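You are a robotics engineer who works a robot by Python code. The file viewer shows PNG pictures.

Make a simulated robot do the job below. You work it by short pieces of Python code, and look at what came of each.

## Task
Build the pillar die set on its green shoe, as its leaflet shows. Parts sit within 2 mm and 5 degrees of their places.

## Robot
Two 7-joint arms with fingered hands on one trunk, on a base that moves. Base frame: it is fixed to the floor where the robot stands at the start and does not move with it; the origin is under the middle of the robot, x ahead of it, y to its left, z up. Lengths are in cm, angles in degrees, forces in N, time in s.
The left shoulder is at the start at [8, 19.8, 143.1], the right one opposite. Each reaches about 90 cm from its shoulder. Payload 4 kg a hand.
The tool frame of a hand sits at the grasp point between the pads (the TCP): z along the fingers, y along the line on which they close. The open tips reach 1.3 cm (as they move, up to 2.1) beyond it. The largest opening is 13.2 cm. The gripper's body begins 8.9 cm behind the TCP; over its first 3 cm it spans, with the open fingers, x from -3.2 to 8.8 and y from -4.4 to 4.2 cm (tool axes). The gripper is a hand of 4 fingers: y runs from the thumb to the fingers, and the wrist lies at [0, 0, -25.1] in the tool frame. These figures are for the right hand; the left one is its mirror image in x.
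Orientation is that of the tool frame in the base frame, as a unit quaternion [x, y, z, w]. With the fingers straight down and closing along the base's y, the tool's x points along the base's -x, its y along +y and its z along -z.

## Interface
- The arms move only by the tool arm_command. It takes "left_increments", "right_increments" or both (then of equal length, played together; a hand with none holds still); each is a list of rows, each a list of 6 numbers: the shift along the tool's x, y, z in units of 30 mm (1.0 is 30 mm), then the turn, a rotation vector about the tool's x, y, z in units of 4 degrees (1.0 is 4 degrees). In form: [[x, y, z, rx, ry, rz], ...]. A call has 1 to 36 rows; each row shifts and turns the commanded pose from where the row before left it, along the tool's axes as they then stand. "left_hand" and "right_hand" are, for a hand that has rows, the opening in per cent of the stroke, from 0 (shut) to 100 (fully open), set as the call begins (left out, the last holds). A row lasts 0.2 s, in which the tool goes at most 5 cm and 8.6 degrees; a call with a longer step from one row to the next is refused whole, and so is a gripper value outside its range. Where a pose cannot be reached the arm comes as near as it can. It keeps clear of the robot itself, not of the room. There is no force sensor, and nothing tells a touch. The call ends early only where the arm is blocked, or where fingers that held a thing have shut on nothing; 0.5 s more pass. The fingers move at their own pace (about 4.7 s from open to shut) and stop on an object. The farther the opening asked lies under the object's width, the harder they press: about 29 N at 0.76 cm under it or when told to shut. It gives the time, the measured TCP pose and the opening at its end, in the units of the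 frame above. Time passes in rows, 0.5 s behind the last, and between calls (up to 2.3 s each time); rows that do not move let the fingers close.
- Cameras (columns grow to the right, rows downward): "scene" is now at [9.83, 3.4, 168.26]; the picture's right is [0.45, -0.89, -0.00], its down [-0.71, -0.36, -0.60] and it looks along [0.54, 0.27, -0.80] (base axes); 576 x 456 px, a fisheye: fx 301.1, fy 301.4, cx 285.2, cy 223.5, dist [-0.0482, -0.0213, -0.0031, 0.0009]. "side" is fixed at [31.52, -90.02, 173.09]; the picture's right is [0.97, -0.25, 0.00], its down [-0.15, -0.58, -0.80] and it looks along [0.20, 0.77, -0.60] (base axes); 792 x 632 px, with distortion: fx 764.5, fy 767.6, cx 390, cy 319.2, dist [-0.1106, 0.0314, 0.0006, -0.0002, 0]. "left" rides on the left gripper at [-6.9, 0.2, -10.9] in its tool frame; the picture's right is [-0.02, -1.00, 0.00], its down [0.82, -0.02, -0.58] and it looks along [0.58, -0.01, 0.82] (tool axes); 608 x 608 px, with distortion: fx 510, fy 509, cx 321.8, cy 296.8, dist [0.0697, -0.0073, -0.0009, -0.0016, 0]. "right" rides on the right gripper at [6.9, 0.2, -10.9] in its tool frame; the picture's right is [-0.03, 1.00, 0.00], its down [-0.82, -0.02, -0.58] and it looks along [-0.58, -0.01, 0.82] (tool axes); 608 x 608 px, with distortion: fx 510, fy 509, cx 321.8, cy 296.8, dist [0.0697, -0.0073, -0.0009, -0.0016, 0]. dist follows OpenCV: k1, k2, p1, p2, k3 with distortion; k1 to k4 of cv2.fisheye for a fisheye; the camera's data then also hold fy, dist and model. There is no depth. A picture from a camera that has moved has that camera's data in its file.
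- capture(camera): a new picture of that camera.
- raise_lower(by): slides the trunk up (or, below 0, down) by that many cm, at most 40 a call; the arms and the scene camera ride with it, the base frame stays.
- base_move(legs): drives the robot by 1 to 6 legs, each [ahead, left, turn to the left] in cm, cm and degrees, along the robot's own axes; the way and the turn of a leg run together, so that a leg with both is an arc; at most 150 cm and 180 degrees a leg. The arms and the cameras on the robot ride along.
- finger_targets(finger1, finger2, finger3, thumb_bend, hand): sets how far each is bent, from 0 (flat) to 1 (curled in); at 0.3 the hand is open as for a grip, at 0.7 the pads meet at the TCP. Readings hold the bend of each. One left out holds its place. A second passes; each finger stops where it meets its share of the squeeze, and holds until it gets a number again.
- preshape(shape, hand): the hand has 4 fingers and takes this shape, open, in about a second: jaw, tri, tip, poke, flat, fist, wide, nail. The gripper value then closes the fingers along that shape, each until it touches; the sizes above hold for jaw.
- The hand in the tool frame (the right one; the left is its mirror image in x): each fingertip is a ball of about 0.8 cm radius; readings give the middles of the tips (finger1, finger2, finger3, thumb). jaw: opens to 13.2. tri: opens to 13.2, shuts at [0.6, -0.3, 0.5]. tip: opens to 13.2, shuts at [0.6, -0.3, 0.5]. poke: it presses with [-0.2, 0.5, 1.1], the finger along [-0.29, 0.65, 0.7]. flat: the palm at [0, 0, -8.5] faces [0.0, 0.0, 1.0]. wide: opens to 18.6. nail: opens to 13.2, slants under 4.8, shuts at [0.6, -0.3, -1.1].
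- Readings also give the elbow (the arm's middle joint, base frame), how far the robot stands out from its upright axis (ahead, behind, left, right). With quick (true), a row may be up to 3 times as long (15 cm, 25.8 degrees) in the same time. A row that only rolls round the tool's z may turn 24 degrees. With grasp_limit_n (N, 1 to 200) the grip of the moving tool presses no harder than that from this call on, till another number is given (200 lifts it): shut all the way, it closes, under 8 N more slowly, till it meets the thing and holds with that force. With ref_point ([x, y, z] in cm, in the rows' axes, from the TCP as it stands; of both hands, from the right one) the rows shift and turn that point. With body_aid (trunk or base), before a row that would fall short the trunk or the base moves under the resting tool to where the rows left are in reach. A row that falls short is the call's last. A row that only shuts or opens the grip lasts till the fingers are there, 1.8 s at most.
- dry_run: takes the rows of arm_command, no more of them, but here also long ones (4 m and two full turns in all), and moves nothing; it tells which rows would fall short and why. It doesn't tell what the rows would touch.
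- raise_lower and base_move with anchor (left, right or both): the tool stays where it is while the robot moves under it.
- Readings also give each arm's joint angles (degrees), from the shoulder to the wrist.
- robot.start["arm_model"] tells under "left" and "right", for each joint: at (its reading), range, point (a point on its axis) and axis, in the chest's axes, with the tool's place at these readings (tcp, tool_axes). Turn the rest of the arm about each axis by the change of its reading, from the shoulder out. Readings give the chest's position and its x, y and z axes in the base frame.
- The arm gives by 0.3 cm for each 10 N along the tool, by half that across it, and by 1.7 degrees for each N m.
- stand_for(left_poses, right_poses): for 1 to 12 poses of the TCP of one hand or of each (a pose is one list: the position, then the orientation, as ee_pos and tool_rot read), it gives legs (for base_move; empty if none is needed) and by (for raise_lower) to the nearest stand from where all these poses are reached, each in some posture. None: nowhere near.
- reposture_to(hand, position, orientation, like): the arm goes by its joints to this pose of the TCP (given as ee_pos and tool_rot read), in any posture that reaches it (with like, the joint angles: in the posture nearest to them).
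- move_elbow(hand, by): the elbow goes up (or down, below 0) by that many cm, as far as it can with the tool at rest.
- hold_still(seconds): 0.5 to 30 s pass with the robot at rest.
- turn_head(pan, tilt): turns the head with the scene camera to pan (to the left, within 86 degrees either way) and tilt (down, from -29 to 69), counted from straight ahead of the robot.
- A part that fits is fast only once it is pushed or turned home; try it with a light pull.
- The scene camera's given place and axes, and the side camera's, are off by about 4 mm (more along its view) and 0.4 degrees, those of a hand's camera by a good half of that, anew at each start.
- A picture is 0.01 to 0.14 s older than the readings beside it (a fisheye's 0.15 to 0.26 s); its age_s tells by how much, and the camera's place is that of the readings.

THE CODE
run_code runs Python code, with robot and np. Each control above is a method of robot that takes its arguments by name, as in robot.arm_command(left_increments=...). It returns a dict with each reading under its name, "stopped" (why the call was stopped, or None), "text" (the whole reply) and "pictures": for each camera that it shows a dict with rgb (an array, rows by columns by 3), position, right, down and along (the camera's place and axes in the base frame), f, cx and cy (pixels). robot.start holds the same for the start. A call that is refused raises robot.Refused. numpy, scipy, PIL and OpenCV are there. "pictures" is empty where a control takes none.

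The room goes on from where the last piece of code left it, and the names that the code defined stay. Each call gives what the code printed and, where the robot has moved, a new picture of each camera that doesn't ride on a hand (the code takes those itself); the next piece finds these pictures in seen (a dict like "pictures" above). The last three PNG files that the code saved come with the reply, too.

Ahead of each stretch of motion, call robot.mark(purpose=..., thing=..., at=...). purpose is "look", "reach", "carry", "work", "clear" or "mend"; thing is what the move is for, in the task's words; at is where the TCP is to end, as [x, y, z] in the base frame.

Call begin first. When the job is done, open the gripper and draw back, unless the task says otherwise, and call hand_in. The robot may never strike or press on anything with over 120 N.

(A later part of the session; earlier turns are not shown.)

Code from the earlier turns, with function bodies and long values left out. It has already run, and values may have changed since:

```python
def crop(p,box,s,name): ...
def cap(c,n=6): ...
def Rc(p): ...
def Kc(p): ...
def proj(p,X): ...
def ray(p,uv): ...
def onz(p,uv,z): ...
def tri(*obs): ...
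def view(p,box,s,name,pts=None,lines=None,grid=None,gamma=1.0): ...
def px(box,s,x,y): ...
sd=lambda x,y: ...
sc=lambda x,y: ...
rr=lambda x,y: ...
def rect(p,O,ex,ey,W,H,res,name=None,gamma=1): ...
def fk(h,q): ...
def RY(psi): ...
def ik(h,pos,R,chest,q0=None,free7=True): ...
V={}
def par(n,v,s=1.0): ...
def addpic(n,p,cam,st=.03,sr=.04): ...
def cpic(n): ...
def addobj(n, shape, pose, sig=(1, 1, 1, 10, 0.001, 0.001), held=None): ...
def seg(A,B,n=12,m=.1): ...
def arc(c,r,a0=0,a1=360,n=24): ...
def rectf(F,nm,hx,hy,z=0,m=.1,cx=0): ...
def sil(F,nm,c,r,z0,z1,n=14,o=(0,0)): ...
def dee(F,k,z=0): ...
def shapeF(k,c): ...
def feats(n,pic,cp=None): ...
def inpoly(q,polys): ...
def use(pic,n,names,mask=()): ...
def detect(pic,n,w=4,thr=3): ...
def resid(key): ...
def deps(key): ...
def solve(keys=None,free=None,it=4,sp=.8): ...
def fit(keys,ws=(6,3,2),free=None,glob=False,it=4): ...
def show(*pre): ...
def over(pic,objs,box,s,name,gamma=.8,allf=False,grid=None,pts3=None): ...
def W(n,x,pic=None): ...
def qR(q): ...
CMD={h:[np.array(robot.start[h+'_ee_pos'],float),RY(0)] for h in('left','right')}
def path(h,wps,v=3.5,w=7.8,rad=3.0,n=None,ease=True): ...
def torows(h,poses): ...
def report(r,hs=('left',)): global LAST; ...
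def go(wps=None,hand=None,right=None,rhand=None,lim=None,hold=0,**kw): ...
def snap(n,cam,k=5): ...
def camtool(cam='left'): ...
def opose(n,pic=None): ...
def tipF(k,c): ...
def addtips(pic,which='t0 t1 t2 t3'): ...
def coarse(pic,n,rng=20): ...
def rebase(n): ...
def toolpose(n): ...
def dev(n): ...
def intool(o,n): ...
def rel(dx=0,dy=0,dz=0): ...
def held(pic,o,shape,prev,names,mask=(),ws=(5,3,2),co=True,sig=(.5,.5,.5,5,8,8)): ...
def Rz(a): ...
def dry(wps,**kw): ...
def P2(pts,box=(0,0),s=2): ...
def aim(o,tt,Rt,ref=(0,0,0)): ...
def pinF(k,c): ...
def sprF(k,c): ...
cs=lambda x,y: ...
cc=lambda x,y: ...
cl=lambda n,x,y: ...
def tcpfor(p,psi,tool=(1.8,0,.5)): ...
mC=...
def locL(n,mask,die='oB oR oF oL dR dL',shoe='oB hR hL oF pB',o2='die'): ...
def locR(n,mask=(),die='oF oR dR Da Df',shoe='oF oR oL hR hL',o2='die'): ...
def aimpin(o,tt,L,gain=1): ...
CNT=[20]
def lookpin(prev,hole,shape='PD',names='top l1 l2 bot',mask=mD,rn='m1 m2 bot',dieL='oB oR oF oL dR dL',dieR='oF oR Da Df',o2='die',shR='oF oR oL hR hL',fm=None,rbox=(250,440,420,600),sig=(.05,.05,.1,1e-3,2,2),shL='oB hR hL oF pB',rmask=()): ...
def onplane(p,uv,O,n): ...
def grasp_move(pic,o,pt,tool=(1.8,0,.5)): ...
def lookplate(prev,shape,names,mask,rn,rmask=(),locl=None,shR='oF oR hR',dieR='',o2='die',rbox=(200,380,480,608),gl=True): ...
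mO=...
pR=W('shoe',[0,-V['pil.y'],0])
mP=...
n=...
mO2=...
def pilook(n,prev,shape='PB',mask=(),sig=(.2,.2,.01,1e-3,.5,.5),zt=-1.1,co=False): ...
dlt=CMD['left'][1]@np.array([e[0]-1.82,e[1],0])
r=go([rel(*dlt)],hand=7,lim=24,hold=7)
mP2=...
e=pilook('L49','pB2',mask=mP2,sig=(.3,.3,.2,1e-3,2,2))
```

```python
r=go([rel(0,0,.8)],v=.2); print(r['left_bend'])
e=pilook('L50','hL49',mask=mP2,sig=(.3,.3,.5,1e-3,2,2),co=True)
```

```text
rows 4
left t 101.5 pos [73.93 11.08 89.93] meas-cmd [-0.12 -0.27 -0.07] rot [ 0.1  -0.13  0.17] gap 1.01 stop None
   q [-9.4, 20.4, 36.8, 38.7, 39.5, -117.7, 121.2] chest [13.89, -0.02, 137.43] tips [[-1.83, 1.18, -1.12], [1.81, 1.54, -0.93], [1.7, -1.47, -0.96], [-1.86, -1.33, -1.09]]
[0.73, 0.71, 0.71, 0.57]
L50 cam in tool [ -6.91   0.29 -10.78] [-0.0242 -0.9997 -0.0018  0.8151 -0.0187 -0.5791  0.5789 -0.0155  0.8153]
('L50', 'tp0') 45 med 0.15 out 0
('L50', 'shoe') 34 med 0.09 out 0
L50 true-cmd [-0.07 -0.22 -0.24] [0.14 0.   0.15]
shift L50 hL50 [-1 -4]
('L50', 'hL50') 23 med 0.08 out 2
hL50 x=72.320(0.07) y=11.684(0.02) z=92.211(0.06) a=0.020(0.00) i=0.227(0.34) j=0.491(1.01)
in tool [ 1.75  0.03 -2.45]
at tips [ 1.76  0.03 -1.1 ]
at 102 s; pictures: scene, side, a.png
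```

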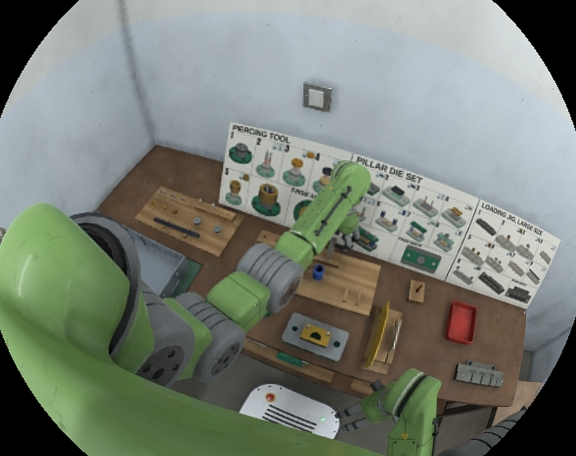

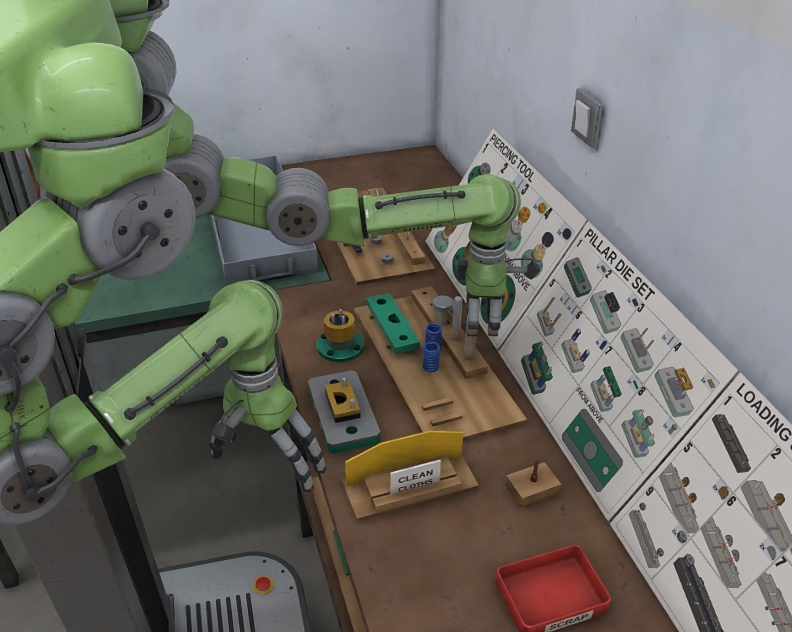

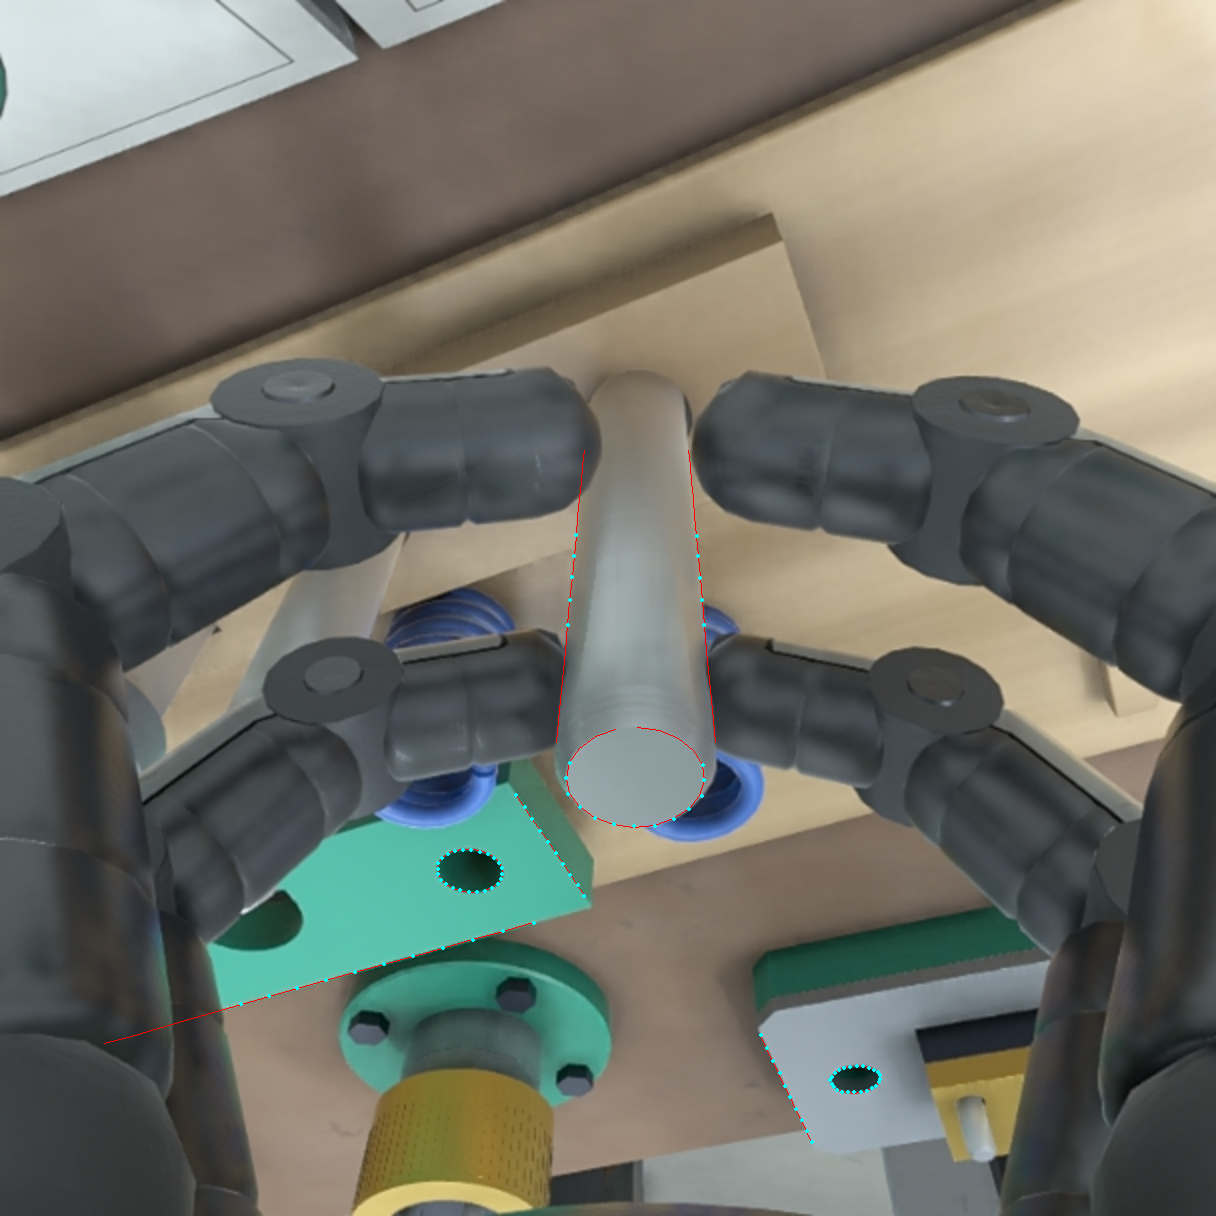

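```python
robot.mark(purpose='carry',thing='thick pillar',at=list(np.round(tcpfor(pR+[0,0,9.2],-30,(1.76,0,-2.45)),1)))
r=go([rel(-.02,-.02,.7)],v=.25)
e=pilook('L51','hL50',mask=mP2,sig=(.3,.3,.5,1e-3,2,2),co=True)
```

```text
rows 3
left t 102.5 pos [73.96 11.02 90.65] meas-cmd [-0.07 -0.31 -0.05] rot [ 0.11 -0.02  0.17] gap 1.04 stop None
   q [-9.4, 19.9, 38.2, 38.7, 40.4, -119.2, 122.0] chest [13.9, -0.02, 137.43] tips [[-1.83, 1.18, -1.12], [1.81, 1.54, -0.93], [1.81, -1.44, -0.98], [-1.86, -1.33, -1.09]]
L51 cam in tool [ -6.88   0.23 -10.82] [-0.0241 -0.9997 -0.0003  0.8179 -0.0195 -0.5751  0.5749 -0.0141  0.8181]
('L51', 'tp0') 45 med 0.15 out 0
('L51', 'shoe') 34 med 0.12 out 0
L51 true-cmd [-0.06 -0.27 -0.15] [ 0.15 -0.06  0.08]
shift L51 hL51 [1 2]
('L51', 'hL51') 23 med 0.20 out 2
hL51 x=72.326(0.07) y=11.611(0.02) z=93.063(0.06) a=-0.050(0.00) i=0.010(0.35) j=0.768(1.01)
in tool [ 1.74  0.03 -2.51]
at tips [ 1.75  0.02 -1.1 ]
at 103 s; pictures: scene, side, a.png
```

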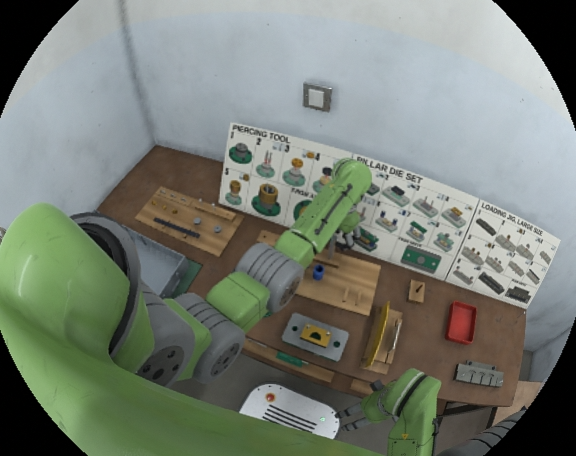

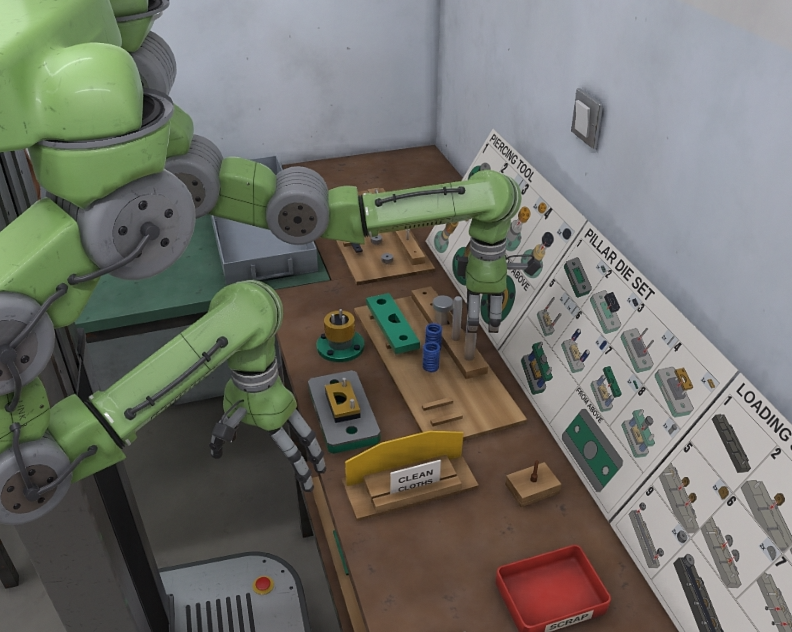

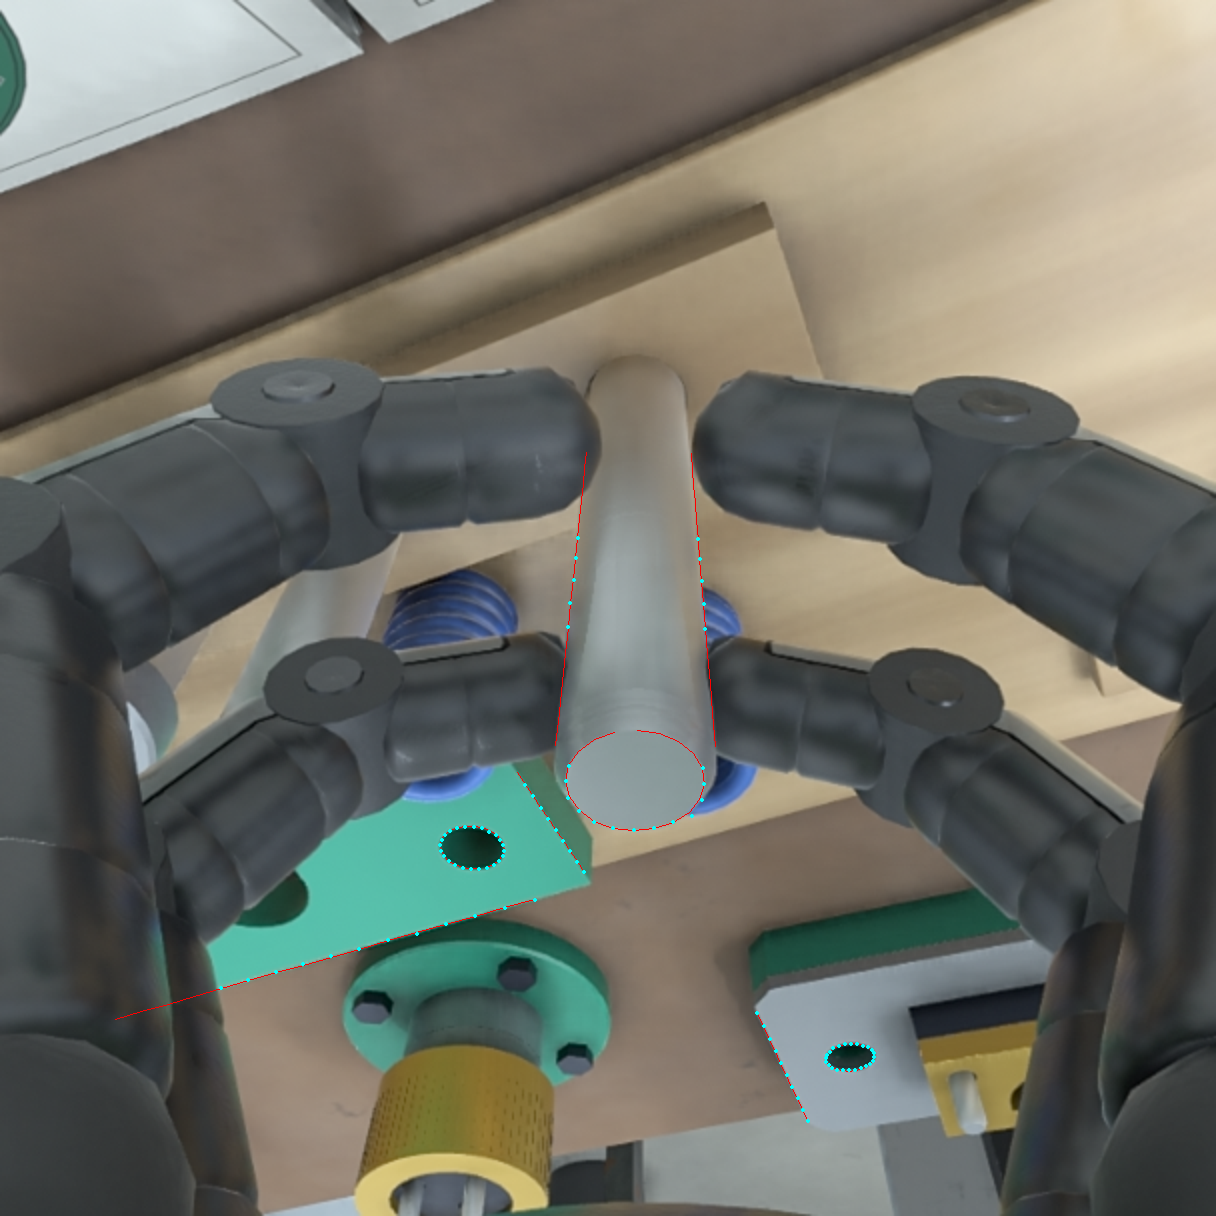

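```python
par('PB.rb',V['PB.rt'],.03); par('PB.L',11.02,.05); par('PS.rb',.66,.03); par('PS.L',11.02,.05)
tl=(1.75,.02,-2.5); off=np.array([.12,.27,.1])
def overp(p,psi,L=11.02): return (tcpfor(np.array(p,float)+[0,0,L],psi,tl)+off,psi)
r=go([rel(0,0,1.6)],v=.5)
w=[overp((67,6.8,84.0),-21),overp((52,0,83.5),-28),overp(pR+[0,0,.7],-30)]
mNP=[P2([(0,470),(215,400),(230,355),(560,360),(610,430),(570,525),(330,575),(130,670),(150,790),(265,690),(320,635),(550,625),(550,470),(580,370),(700,370),(720,630),(940,640),(1150,820),(1216,820),(1216,700),(960,595),(720,520),(690,440),(740,365),(1000,370),(1216,480),(1216,1216),(1040,1216),(1040,960),(860,795),(720,770),(700,840),(570,840),(550,760),(380,790),(215,940),(230,1216),(0,1216)])]
kwP=dict(shape='PB',names='top s1 s2 bot',mask=[mP2[0],P2([(450,350),(580,370),(610,420),(610,520),(450,530)]),P2([(720,370),(850,370),(850,530),(680,520),(685,420)])],rn='m1 m2 bot',dieL='oR oB oF oL',dieR='Da Df',o2='str',shR='oF oR oL',fm=mNP,rbox=(200,380,400,608),sig=(.05,.05,.1,1e-3,3,3),shL='oB oR oF oL')
CNT[0]=51
if not r['stopped'] and dry(w,v=1.6,rad=5):
    r=go(w,v=1.6,rad=5)
    o=lookpin('hL51',pR,**kwP)
```

```text
rows 4
left t 103.8 pos [74.05 11.06 92.19] meas-cmd [ 0.02 -0.27 -0.11] rot [ 0.11 -0.02  0.17] gap 1.05 stop None
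   q [-9.4, 19.3, 40.9, 38.5, 42.1, -122.1, 123.7] chest [13.9, -0.02, 137.43] tips [[-1.83, 1.18, -1.12], [1.81, 1.54, -0.93], [1.81, -1.44, -0.98], [-1.86, -1.33, -1.09]]
rows 20
left t 108.3 pos [48.61 -1.76 91.26] meas-cmd [-0.43 -0.37 -0.03] rot [-0.09 -0.33  0.45] gap 1.03 stop None
   q [-38.7, -31.3, 66.3, 70.5, 48.9, -133.1, 148.1] chest [13.87, -0.14, 137.64] tips [[-1.83, 1.18, -1.12], [1.81, 1.54, -0.93], [1.81, -1.44, -0.98], [-1.86, -1.33, -1.09]]
L52 cam in tool [ -6.94   0.02 -10.83] [-0.0231 -0.9997  0.0017  0.8161 -0.0199 -0.5776  0.5775 -0.012   0.8163]
R52 cam in tool [  6.83   0.33 -10.98] [-0.0269  0.9996  0.0021 -0.8159 -0.0208 -0.5779 -0.5776 -0.0173  0.8161]
('L52', 'shoe') 25 med 0.16 out 0
('L52', 'str') 13 med 0.49 out 0
('R52', 'shoe') 36 med 0.07 out 0
('R52', 'str') 30 med 0.33 out 0
('L52', 'h52') 36 med 0.27 out 2
h52 x=47.198(0.03) y=-0.975(0.02) z=93.704(0.03) a=-11.762(0.00) i=0.091(0.12) j=-0.351(0.15)
in tool [ 1.74  0.04 -2.56]
('L52', 'h52') 35 med 0.39 out 6
('R52', 'h52') 37 med 0.32 out 3
h52 x=47.130(0.02) y=-0.946(0.01) z=93.633(0.02) a=-11.762(0.00) i=0.202(0.10) j=-0.442(0.14)
L52 true-cmd [-0.32 -0.47 -0.14] [ 0.08 -0.49  0.36]
tip-hole [-0.19 -0.14  0.64]
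at 108 s; pictures: scene, side, a.png, b.png
```

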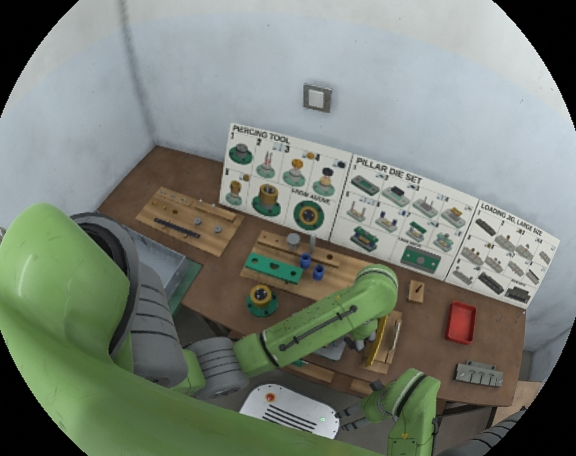

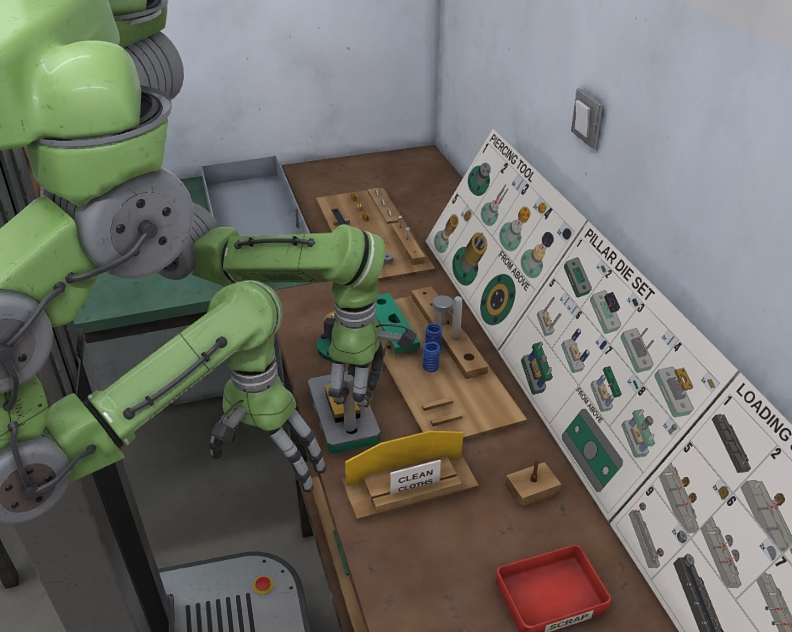

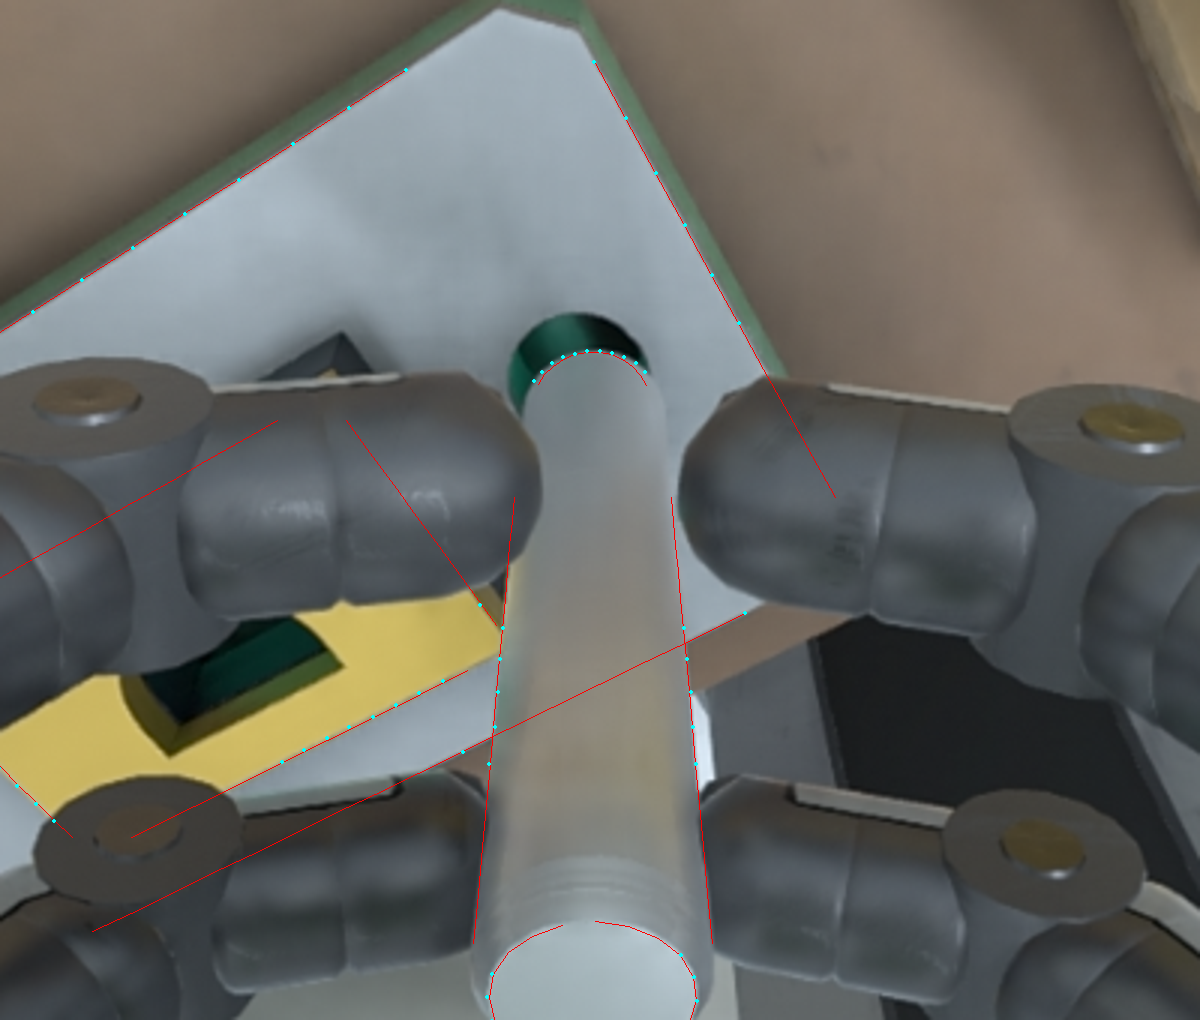

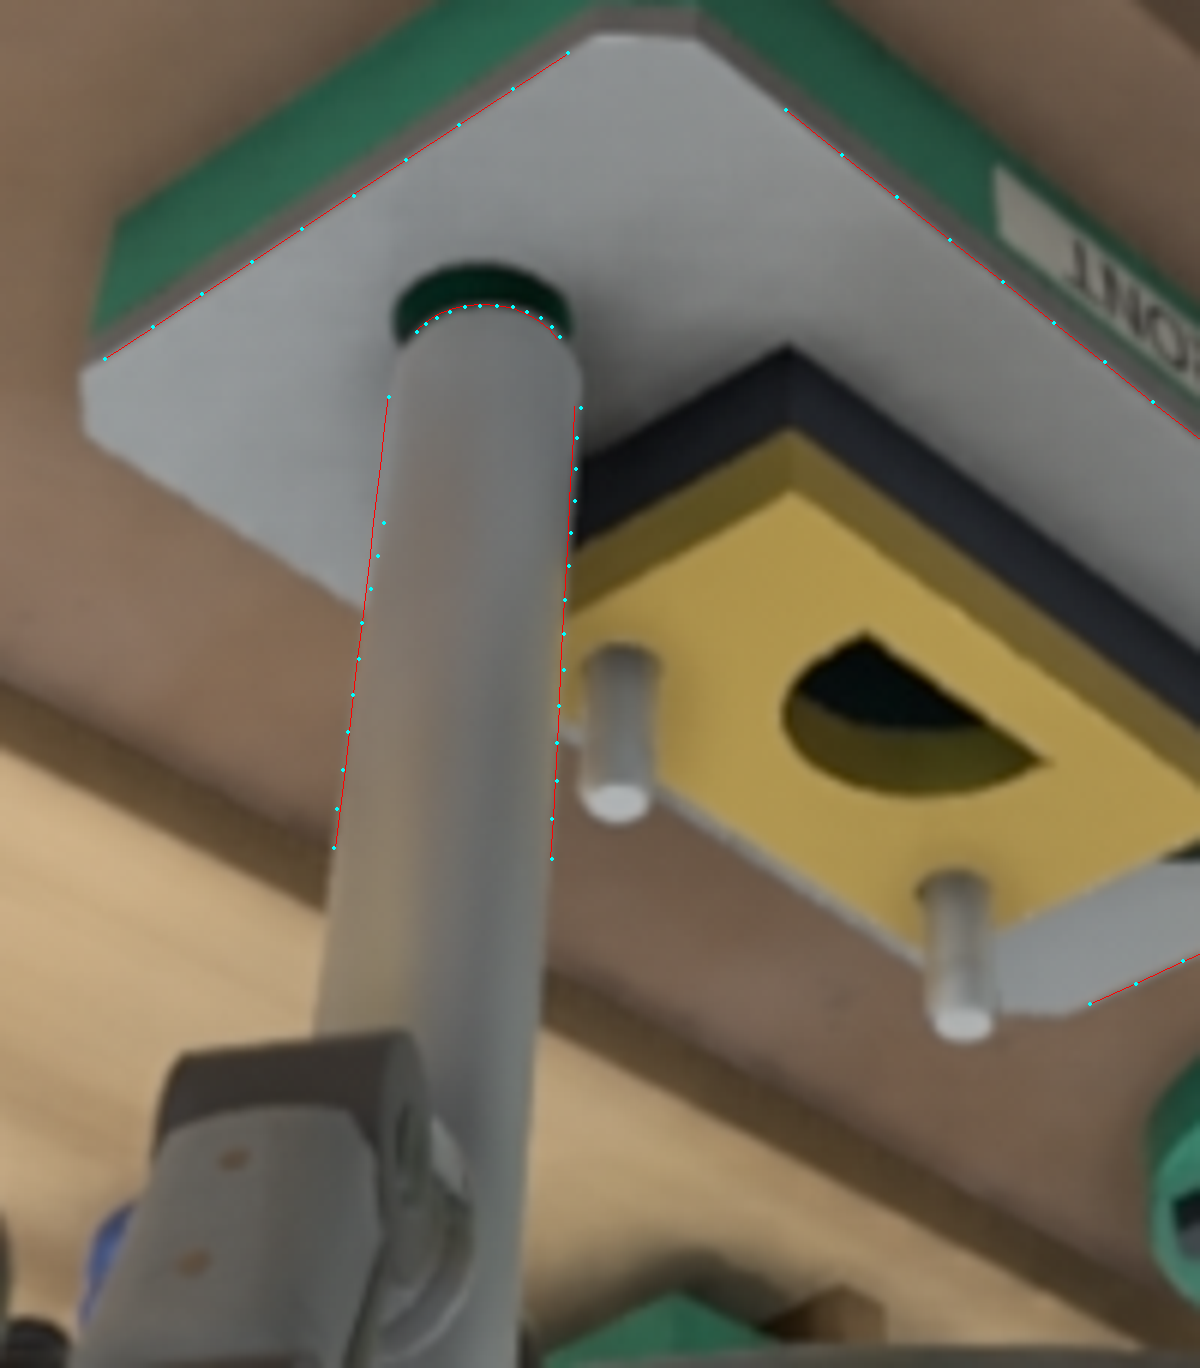

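```python
r=go([aimpin(o,pR+[-.05,0,.12],11.02,.6)],v=.3)
o=lookpin(o,pR,**kwP)
```

```text
rows 2
left t 109.0 pos [49.21 -1.74 90.74] meas-cmd [-0.01 -0.5  -0.02] rot [-0.1  -0.21  0.34] gap 1.04 stop None
   q [-37.8, -30.3, 65.5, 69.7, 48.9, -132.4, 146.8] chest [13.88, -0.14, 137.64] tips [[-1.83, 1.18, -1.12], [1.81, 1.54, -0.93], [1.81, -1.44, -0.98], [-1.86, -1.33, -1.09]]
L53 cam in tool [ -6.67   0.19 -10.72] [-0.0229 -0.9997 -0.0026  0.8163 -0.0172 -0.5773  0.5771 -0.0153  0.8165]
R53 cam in tool [  6.83   0.33 -10.98] [-0.0269  0.9996  0.0021 -0.8159 -0.0208 -0.5778 -0.5775 -0.0173  0.8162]
('L53', 'shoe') 19 med 0.15 out 0
('L53', 'str') 9 med 0.89 out 3
('R53', 'shoe') 36 med 0.09 out 0
('R53', 'str') 30 med 0.32 out 0
('L53', 'h53') 36 med 0.20 out 3
h53 x=47.553(0.03) y=-0.785(0.02) z=93.191(0.03) a=-11.835(0.00) i=-0.371(0.12) j=0.050(0.15)
in tool [ 1.8   0.03 -2.51]
('L53', 'h53') 36 med 0.24 out 5
('R53', 'h53') 39 med 0.51 out 4
h53 x=47.544(0.02) y=-0.784(0.01) z=93.178(0.02) a=-11.835(0.00) i=-0.248(0.10) j=0.091(0.13)
L53 true-cmd [-0.12 -0.48 -0.08] [-0.14 -0.21  0.29]
tip-hole [ 0.12 -0.06  0.19]
at 109 s; pictures: scene, side, a.png, b.png
```

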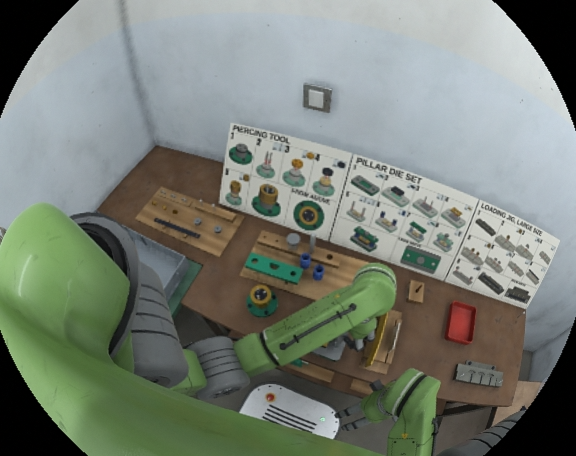

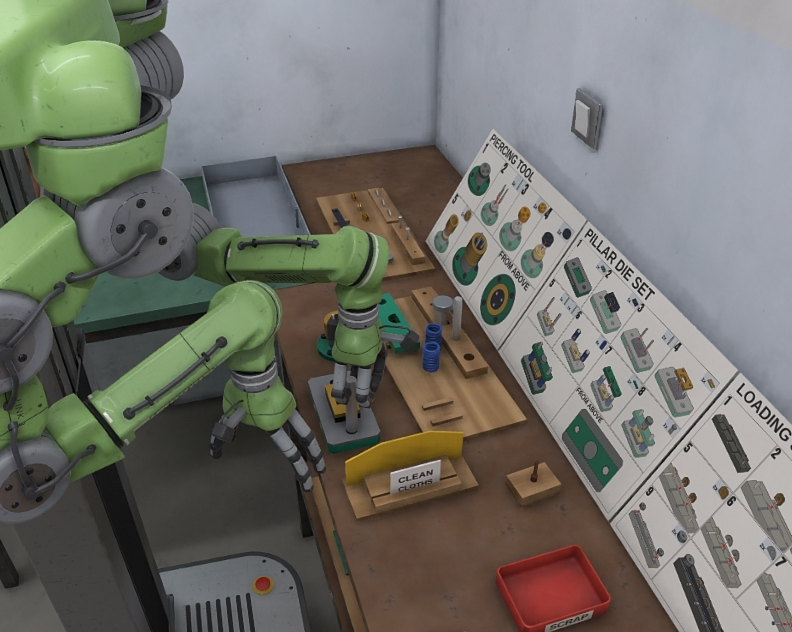

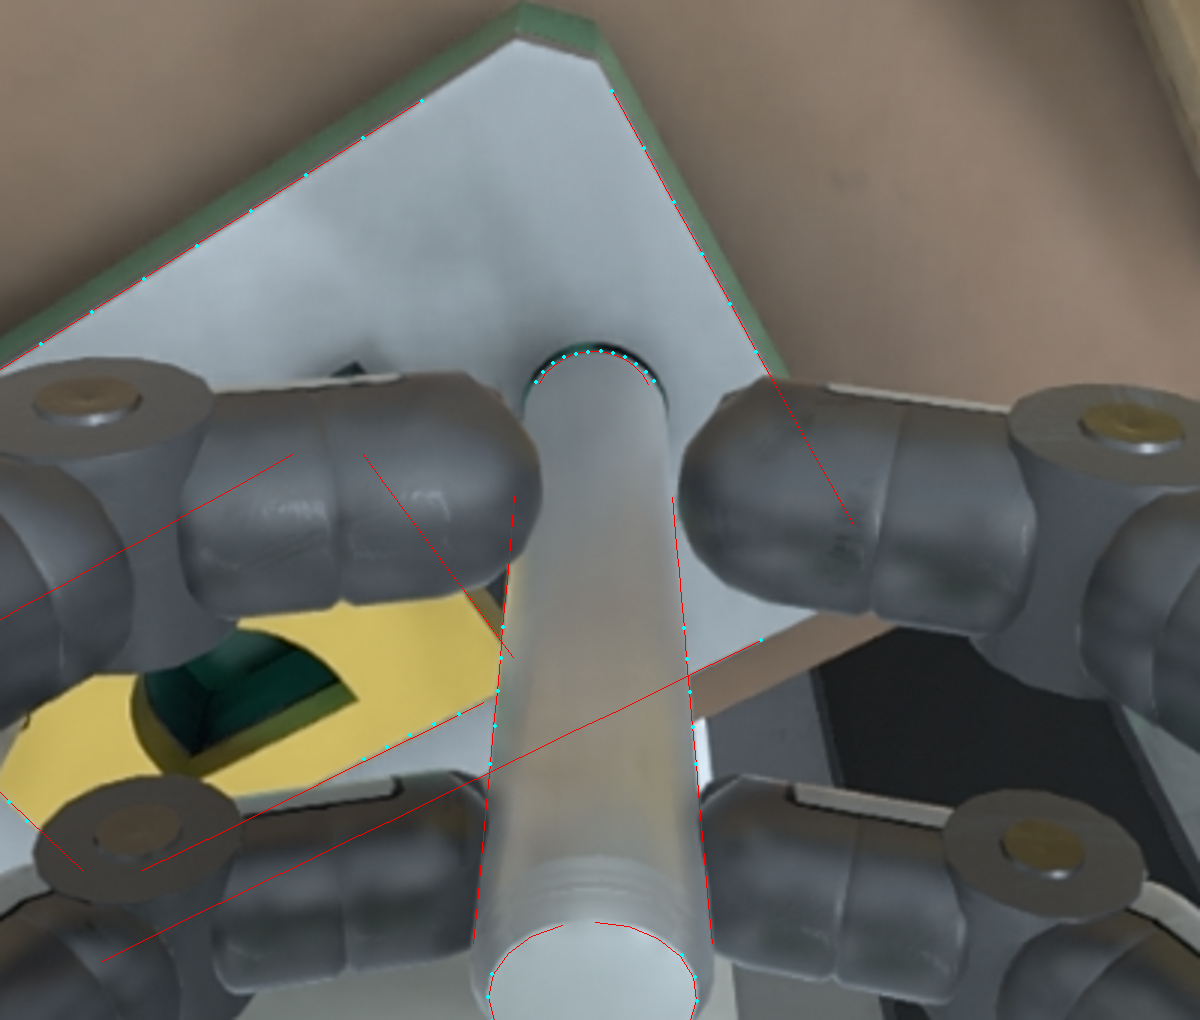

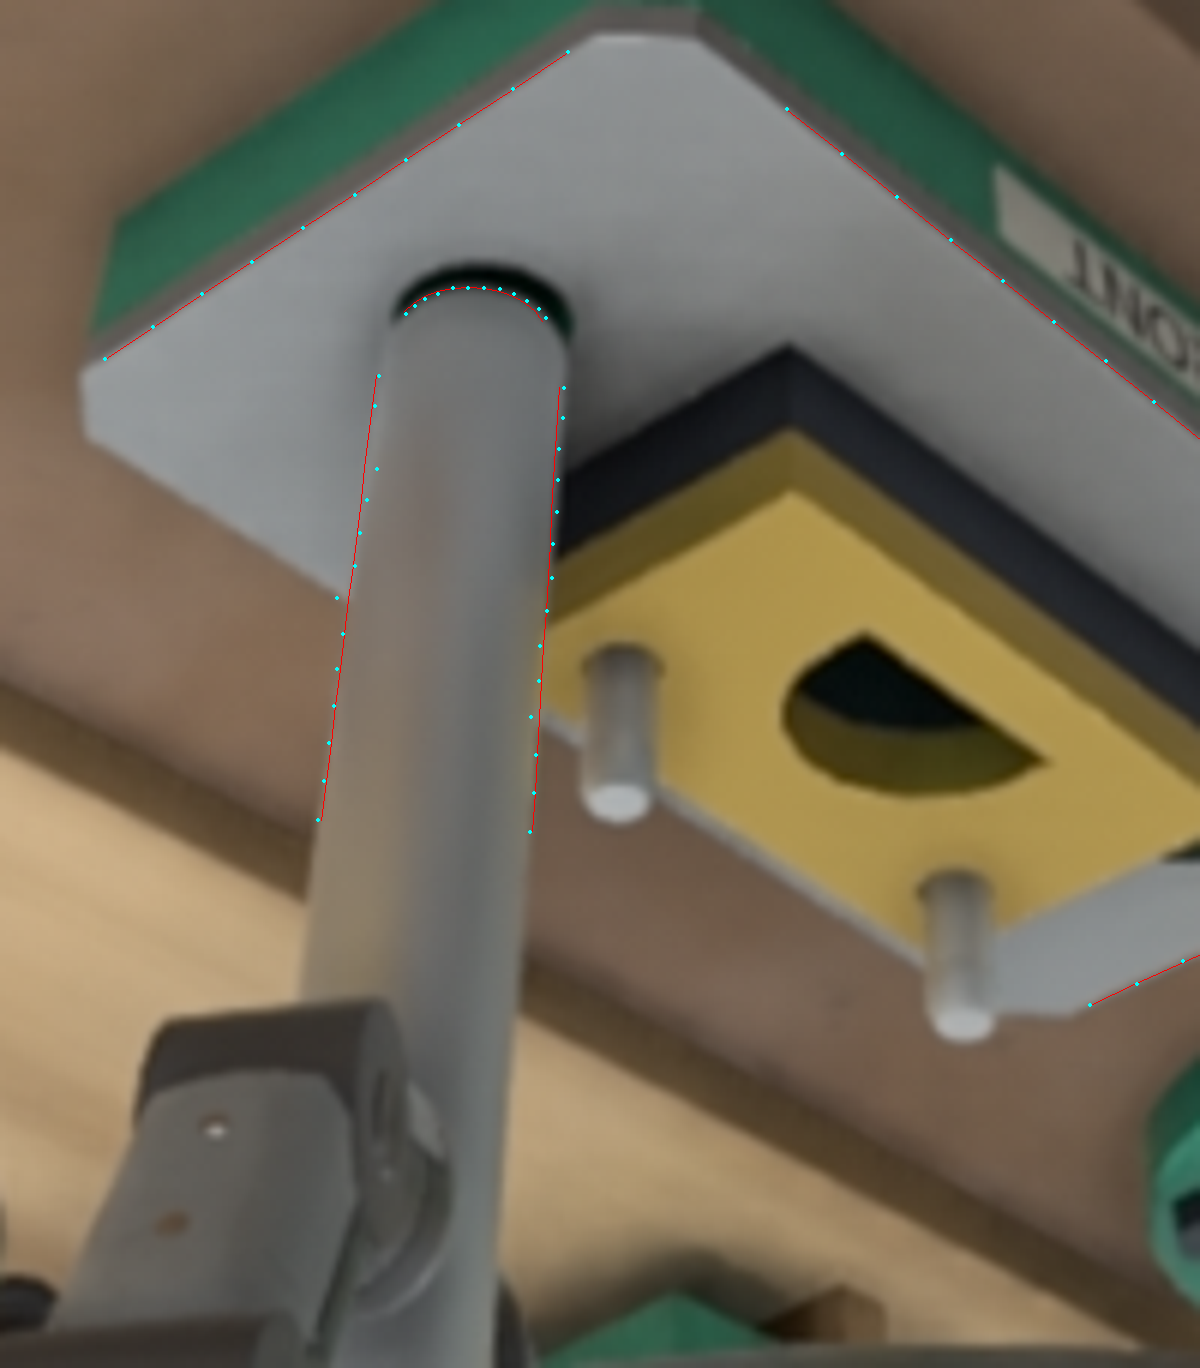

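```python
r=go([rel(-.09,.03,-.1),rel(-.09,.03,-1.2)],v=.25,rad=0)
kwP2=dict(kwP,names='top s1 s2',rn='s1 s2',rmask=[[(200,535),(330,535),(330,608),(200,608)]])
o=lookpin(o,pR,**kwP2)
```

```text
rows 7
left t 110.9 pos [49.09 -1.54 89.58] meas-cmd [-0.04 -0.33  0.02] rot [-0.1  -0.21  0.34] gap 1.04 stop None
   q [-37.7, -29.9, 63.5, 69.9, 47.3, -129.9, 145.1] chest [13.87, -0.14, 137.64] tips [[-1.83, 1.18, -1.12], [1.81, 1.54, -0.93], [1.81, -1.44, -0.98], [-1.86, -1.33, -1.09]]
L54 cam in tool [ -6.79   0.04 -10.8 ] [-0.0252 -0.9997 -0.0012  0.8159 -0.0199 -0.5779  0.5777 -0.0155  0.8161]
R54 cam in tool [  6.83   0.33 -10.97] [-0.027   0.9996  0.0021 -0.8159 -0.0208 -0.5779 -0.5776 -0.0173  0.8161]
('L54', 'shoe') 16 med 0.15 out 0
('L54', 'str') 5 med 0.16 out 1
('R54', 'shoe') 36 med 0.06 out 0
('R54', 'str') 30 med 0.33 out 0
('L54', 'h54') 24 med 0.22 out 0
h54 x=47.502(0.03) y=-0.679(0.02) z=92.005(0.03) a=-11.750(0.00) i=-0.231(0.43) j=0.712(0.79)
in tool [ 1.78  0.05 -2.53]
('L54', 'h54') 24 med 0.18 out 0
('R54', 'h54') 17 med 0.26 out 2
h54 x=47.521(0.03) y=-0.690(0.02) z=92.027(0.03) a=-11.750(0.00) i=-0.299(0.19) j=0.493(0.30)
L54 true-cmd [-0.11 -0.4  -0.08] [-0.05 -0.23  0.38]
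tip-hole [ 0.02  0.02 -0.96]
at 111 s; pictures: scene, side, a.png, b.png
```

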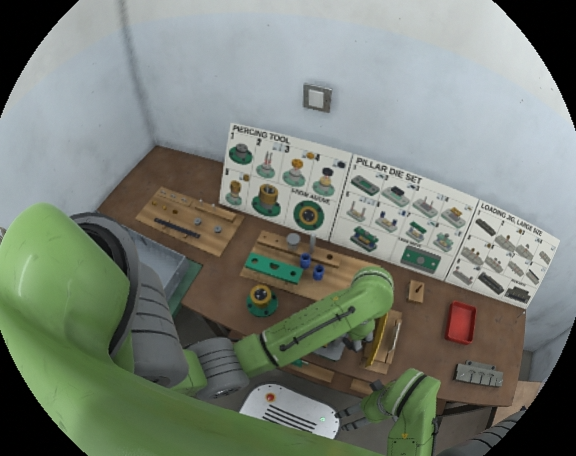

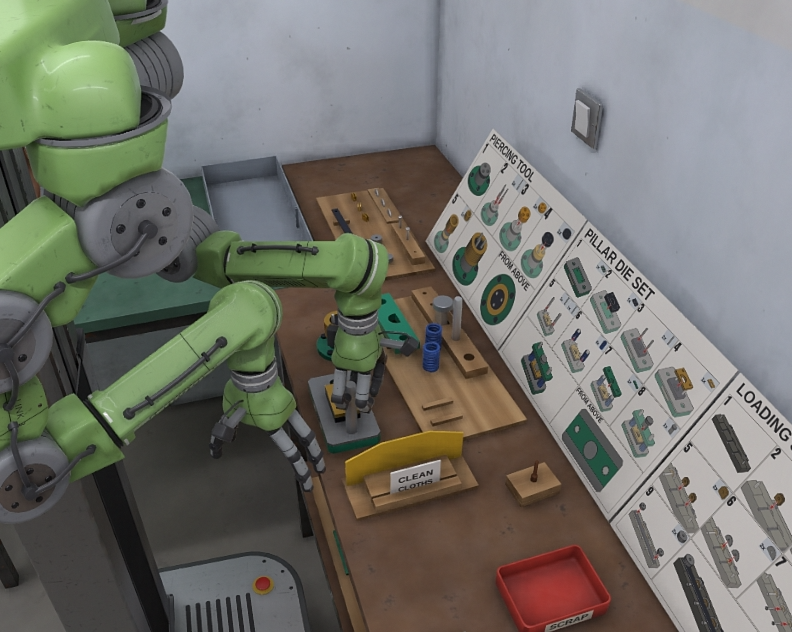

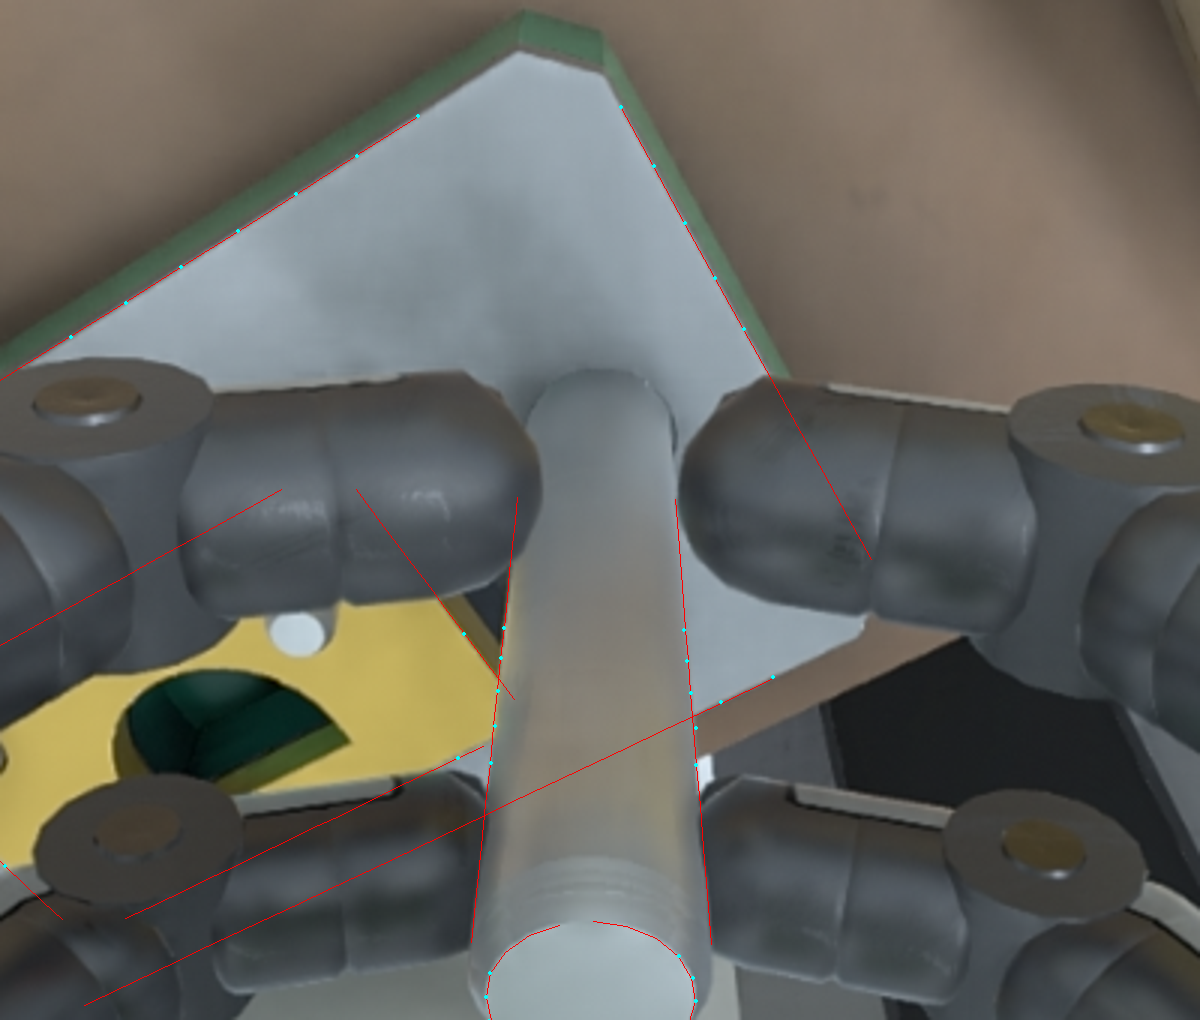

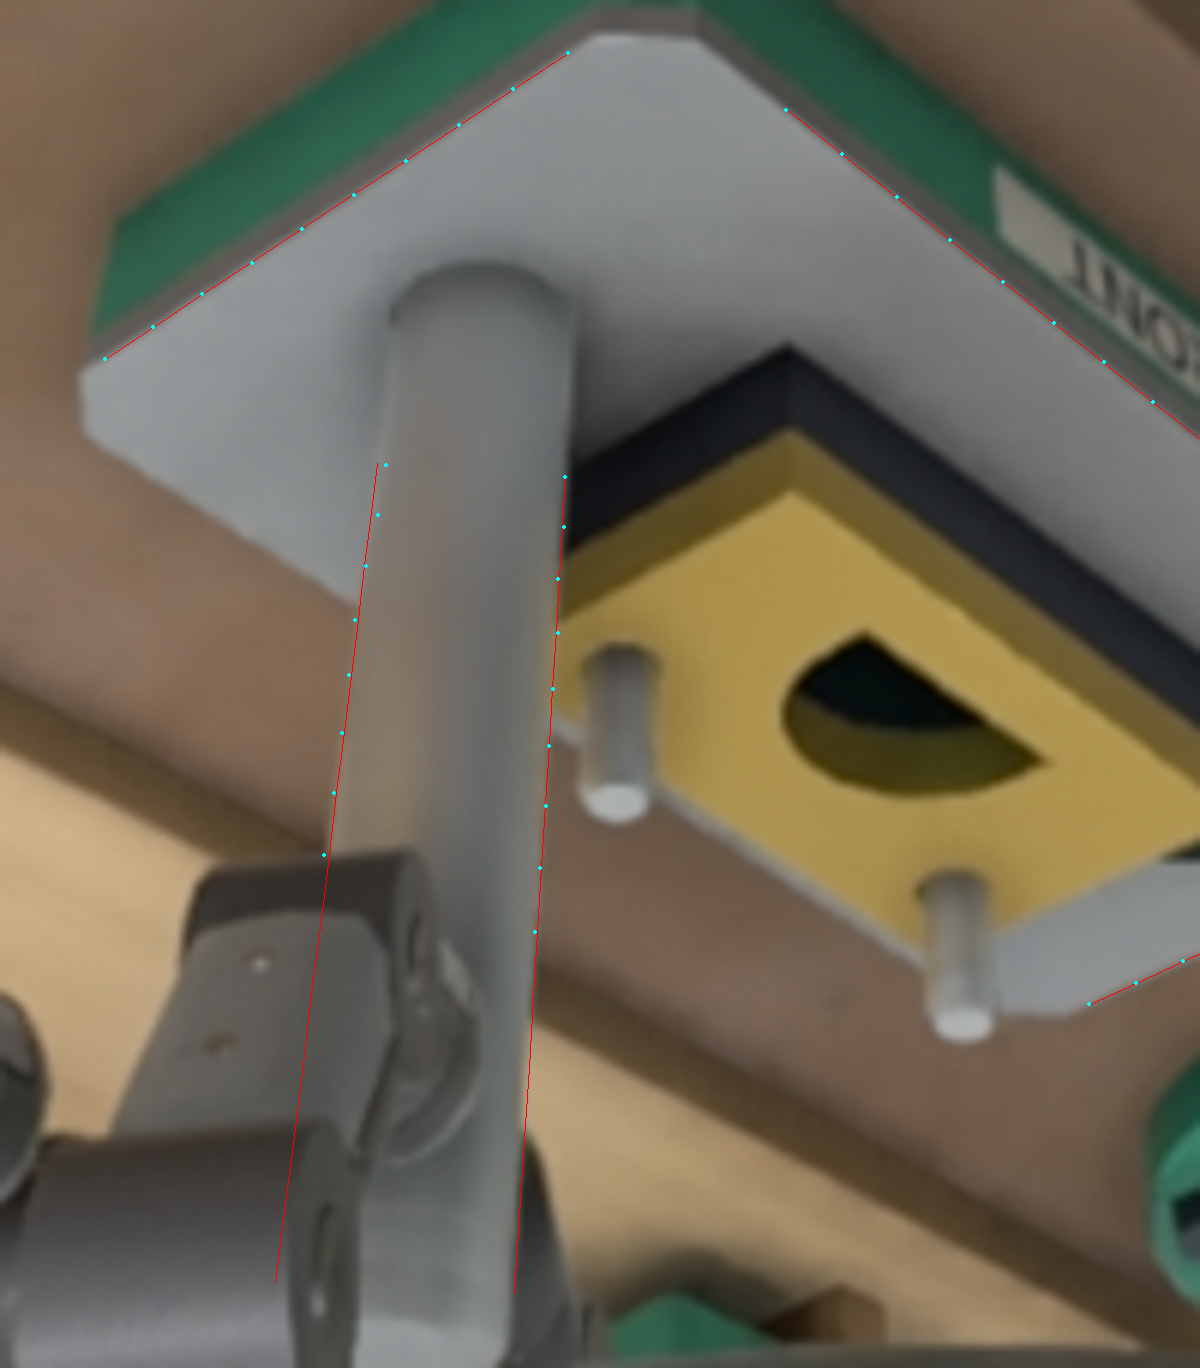

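```python
import inspect
robot.mark(purpose='work',thing='thick pillar',at=list(rel(-.08,-.08,-1.0)[0]))
r=go([rel(-.08,-.08,-1.0)],v=.25,hold=1)
o=lookpin(o,pR,**kwP2)
```

```text
rows 7
left t 112.5 pos [48.85 -1.7  88.83] meas-cmd [-0.2  -0.41  0.27] rot [ 0.01 -0.24  0.34] gap 1.08 stop None
   q [-38.0, -29.6, 62.1, 69.9, 46.0, -128.0, 144.1] chest [13.84, -0.14, 137.65] tips [[-1.83, 1.18, -1.12], [1.83, 1.55, -1.1], [1.74, -1.44, -1.1], [-1.86, -1.33, -1.09]]
L55 cam in tool [ -6.8    0.4  -10.68] [-0.0246 -0.9997 -0.002   0.8172 -0.0189 -0.576   0.5758 -0.0158  0.8174]
R55 cam in tool [  6.81   0.32 -10.98] [-0.0269  0.9996  0.0015 -0.8169 -0.0211 -0.5764 -0.5762 -0.0167  0.8171]
('L55', 'shoe') 14 med 0.15 out 0
('L55', 'str') 8 med 0.43 out 0
('R55', 'shoe') 36 med 0.06 out 0
('R55', 'str') 30 med 0.36 out 0
('L55', 'h55') 23 med 0.11 out 0
h55 x=47.297(0.03) y=-0.780(0.02) z=91.243(0.03) a=-11.743(0.00) i=0.105(0.41) j=-0.367(0.71)
in tool [ 1.77  0.01 -2.62]
('L55', 'h55') 23 med 0.10 out 0
('R55', 'h55') 17 med 0.22 out 2
h55 x=47.301(0.02) y=-0.782(0.01) z=91.248(0.02) a=-11.743(0.00) i=0.015(0.18) j=-0.503(0.27)
L55 true-cmd [-0.22 -0.39  0.06] [-0.07 -0.3   0.38]
tip-hole [-0.01 -0.01 -1.74]
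at 113 s; pictures: scene, side, a.png, b.png
```

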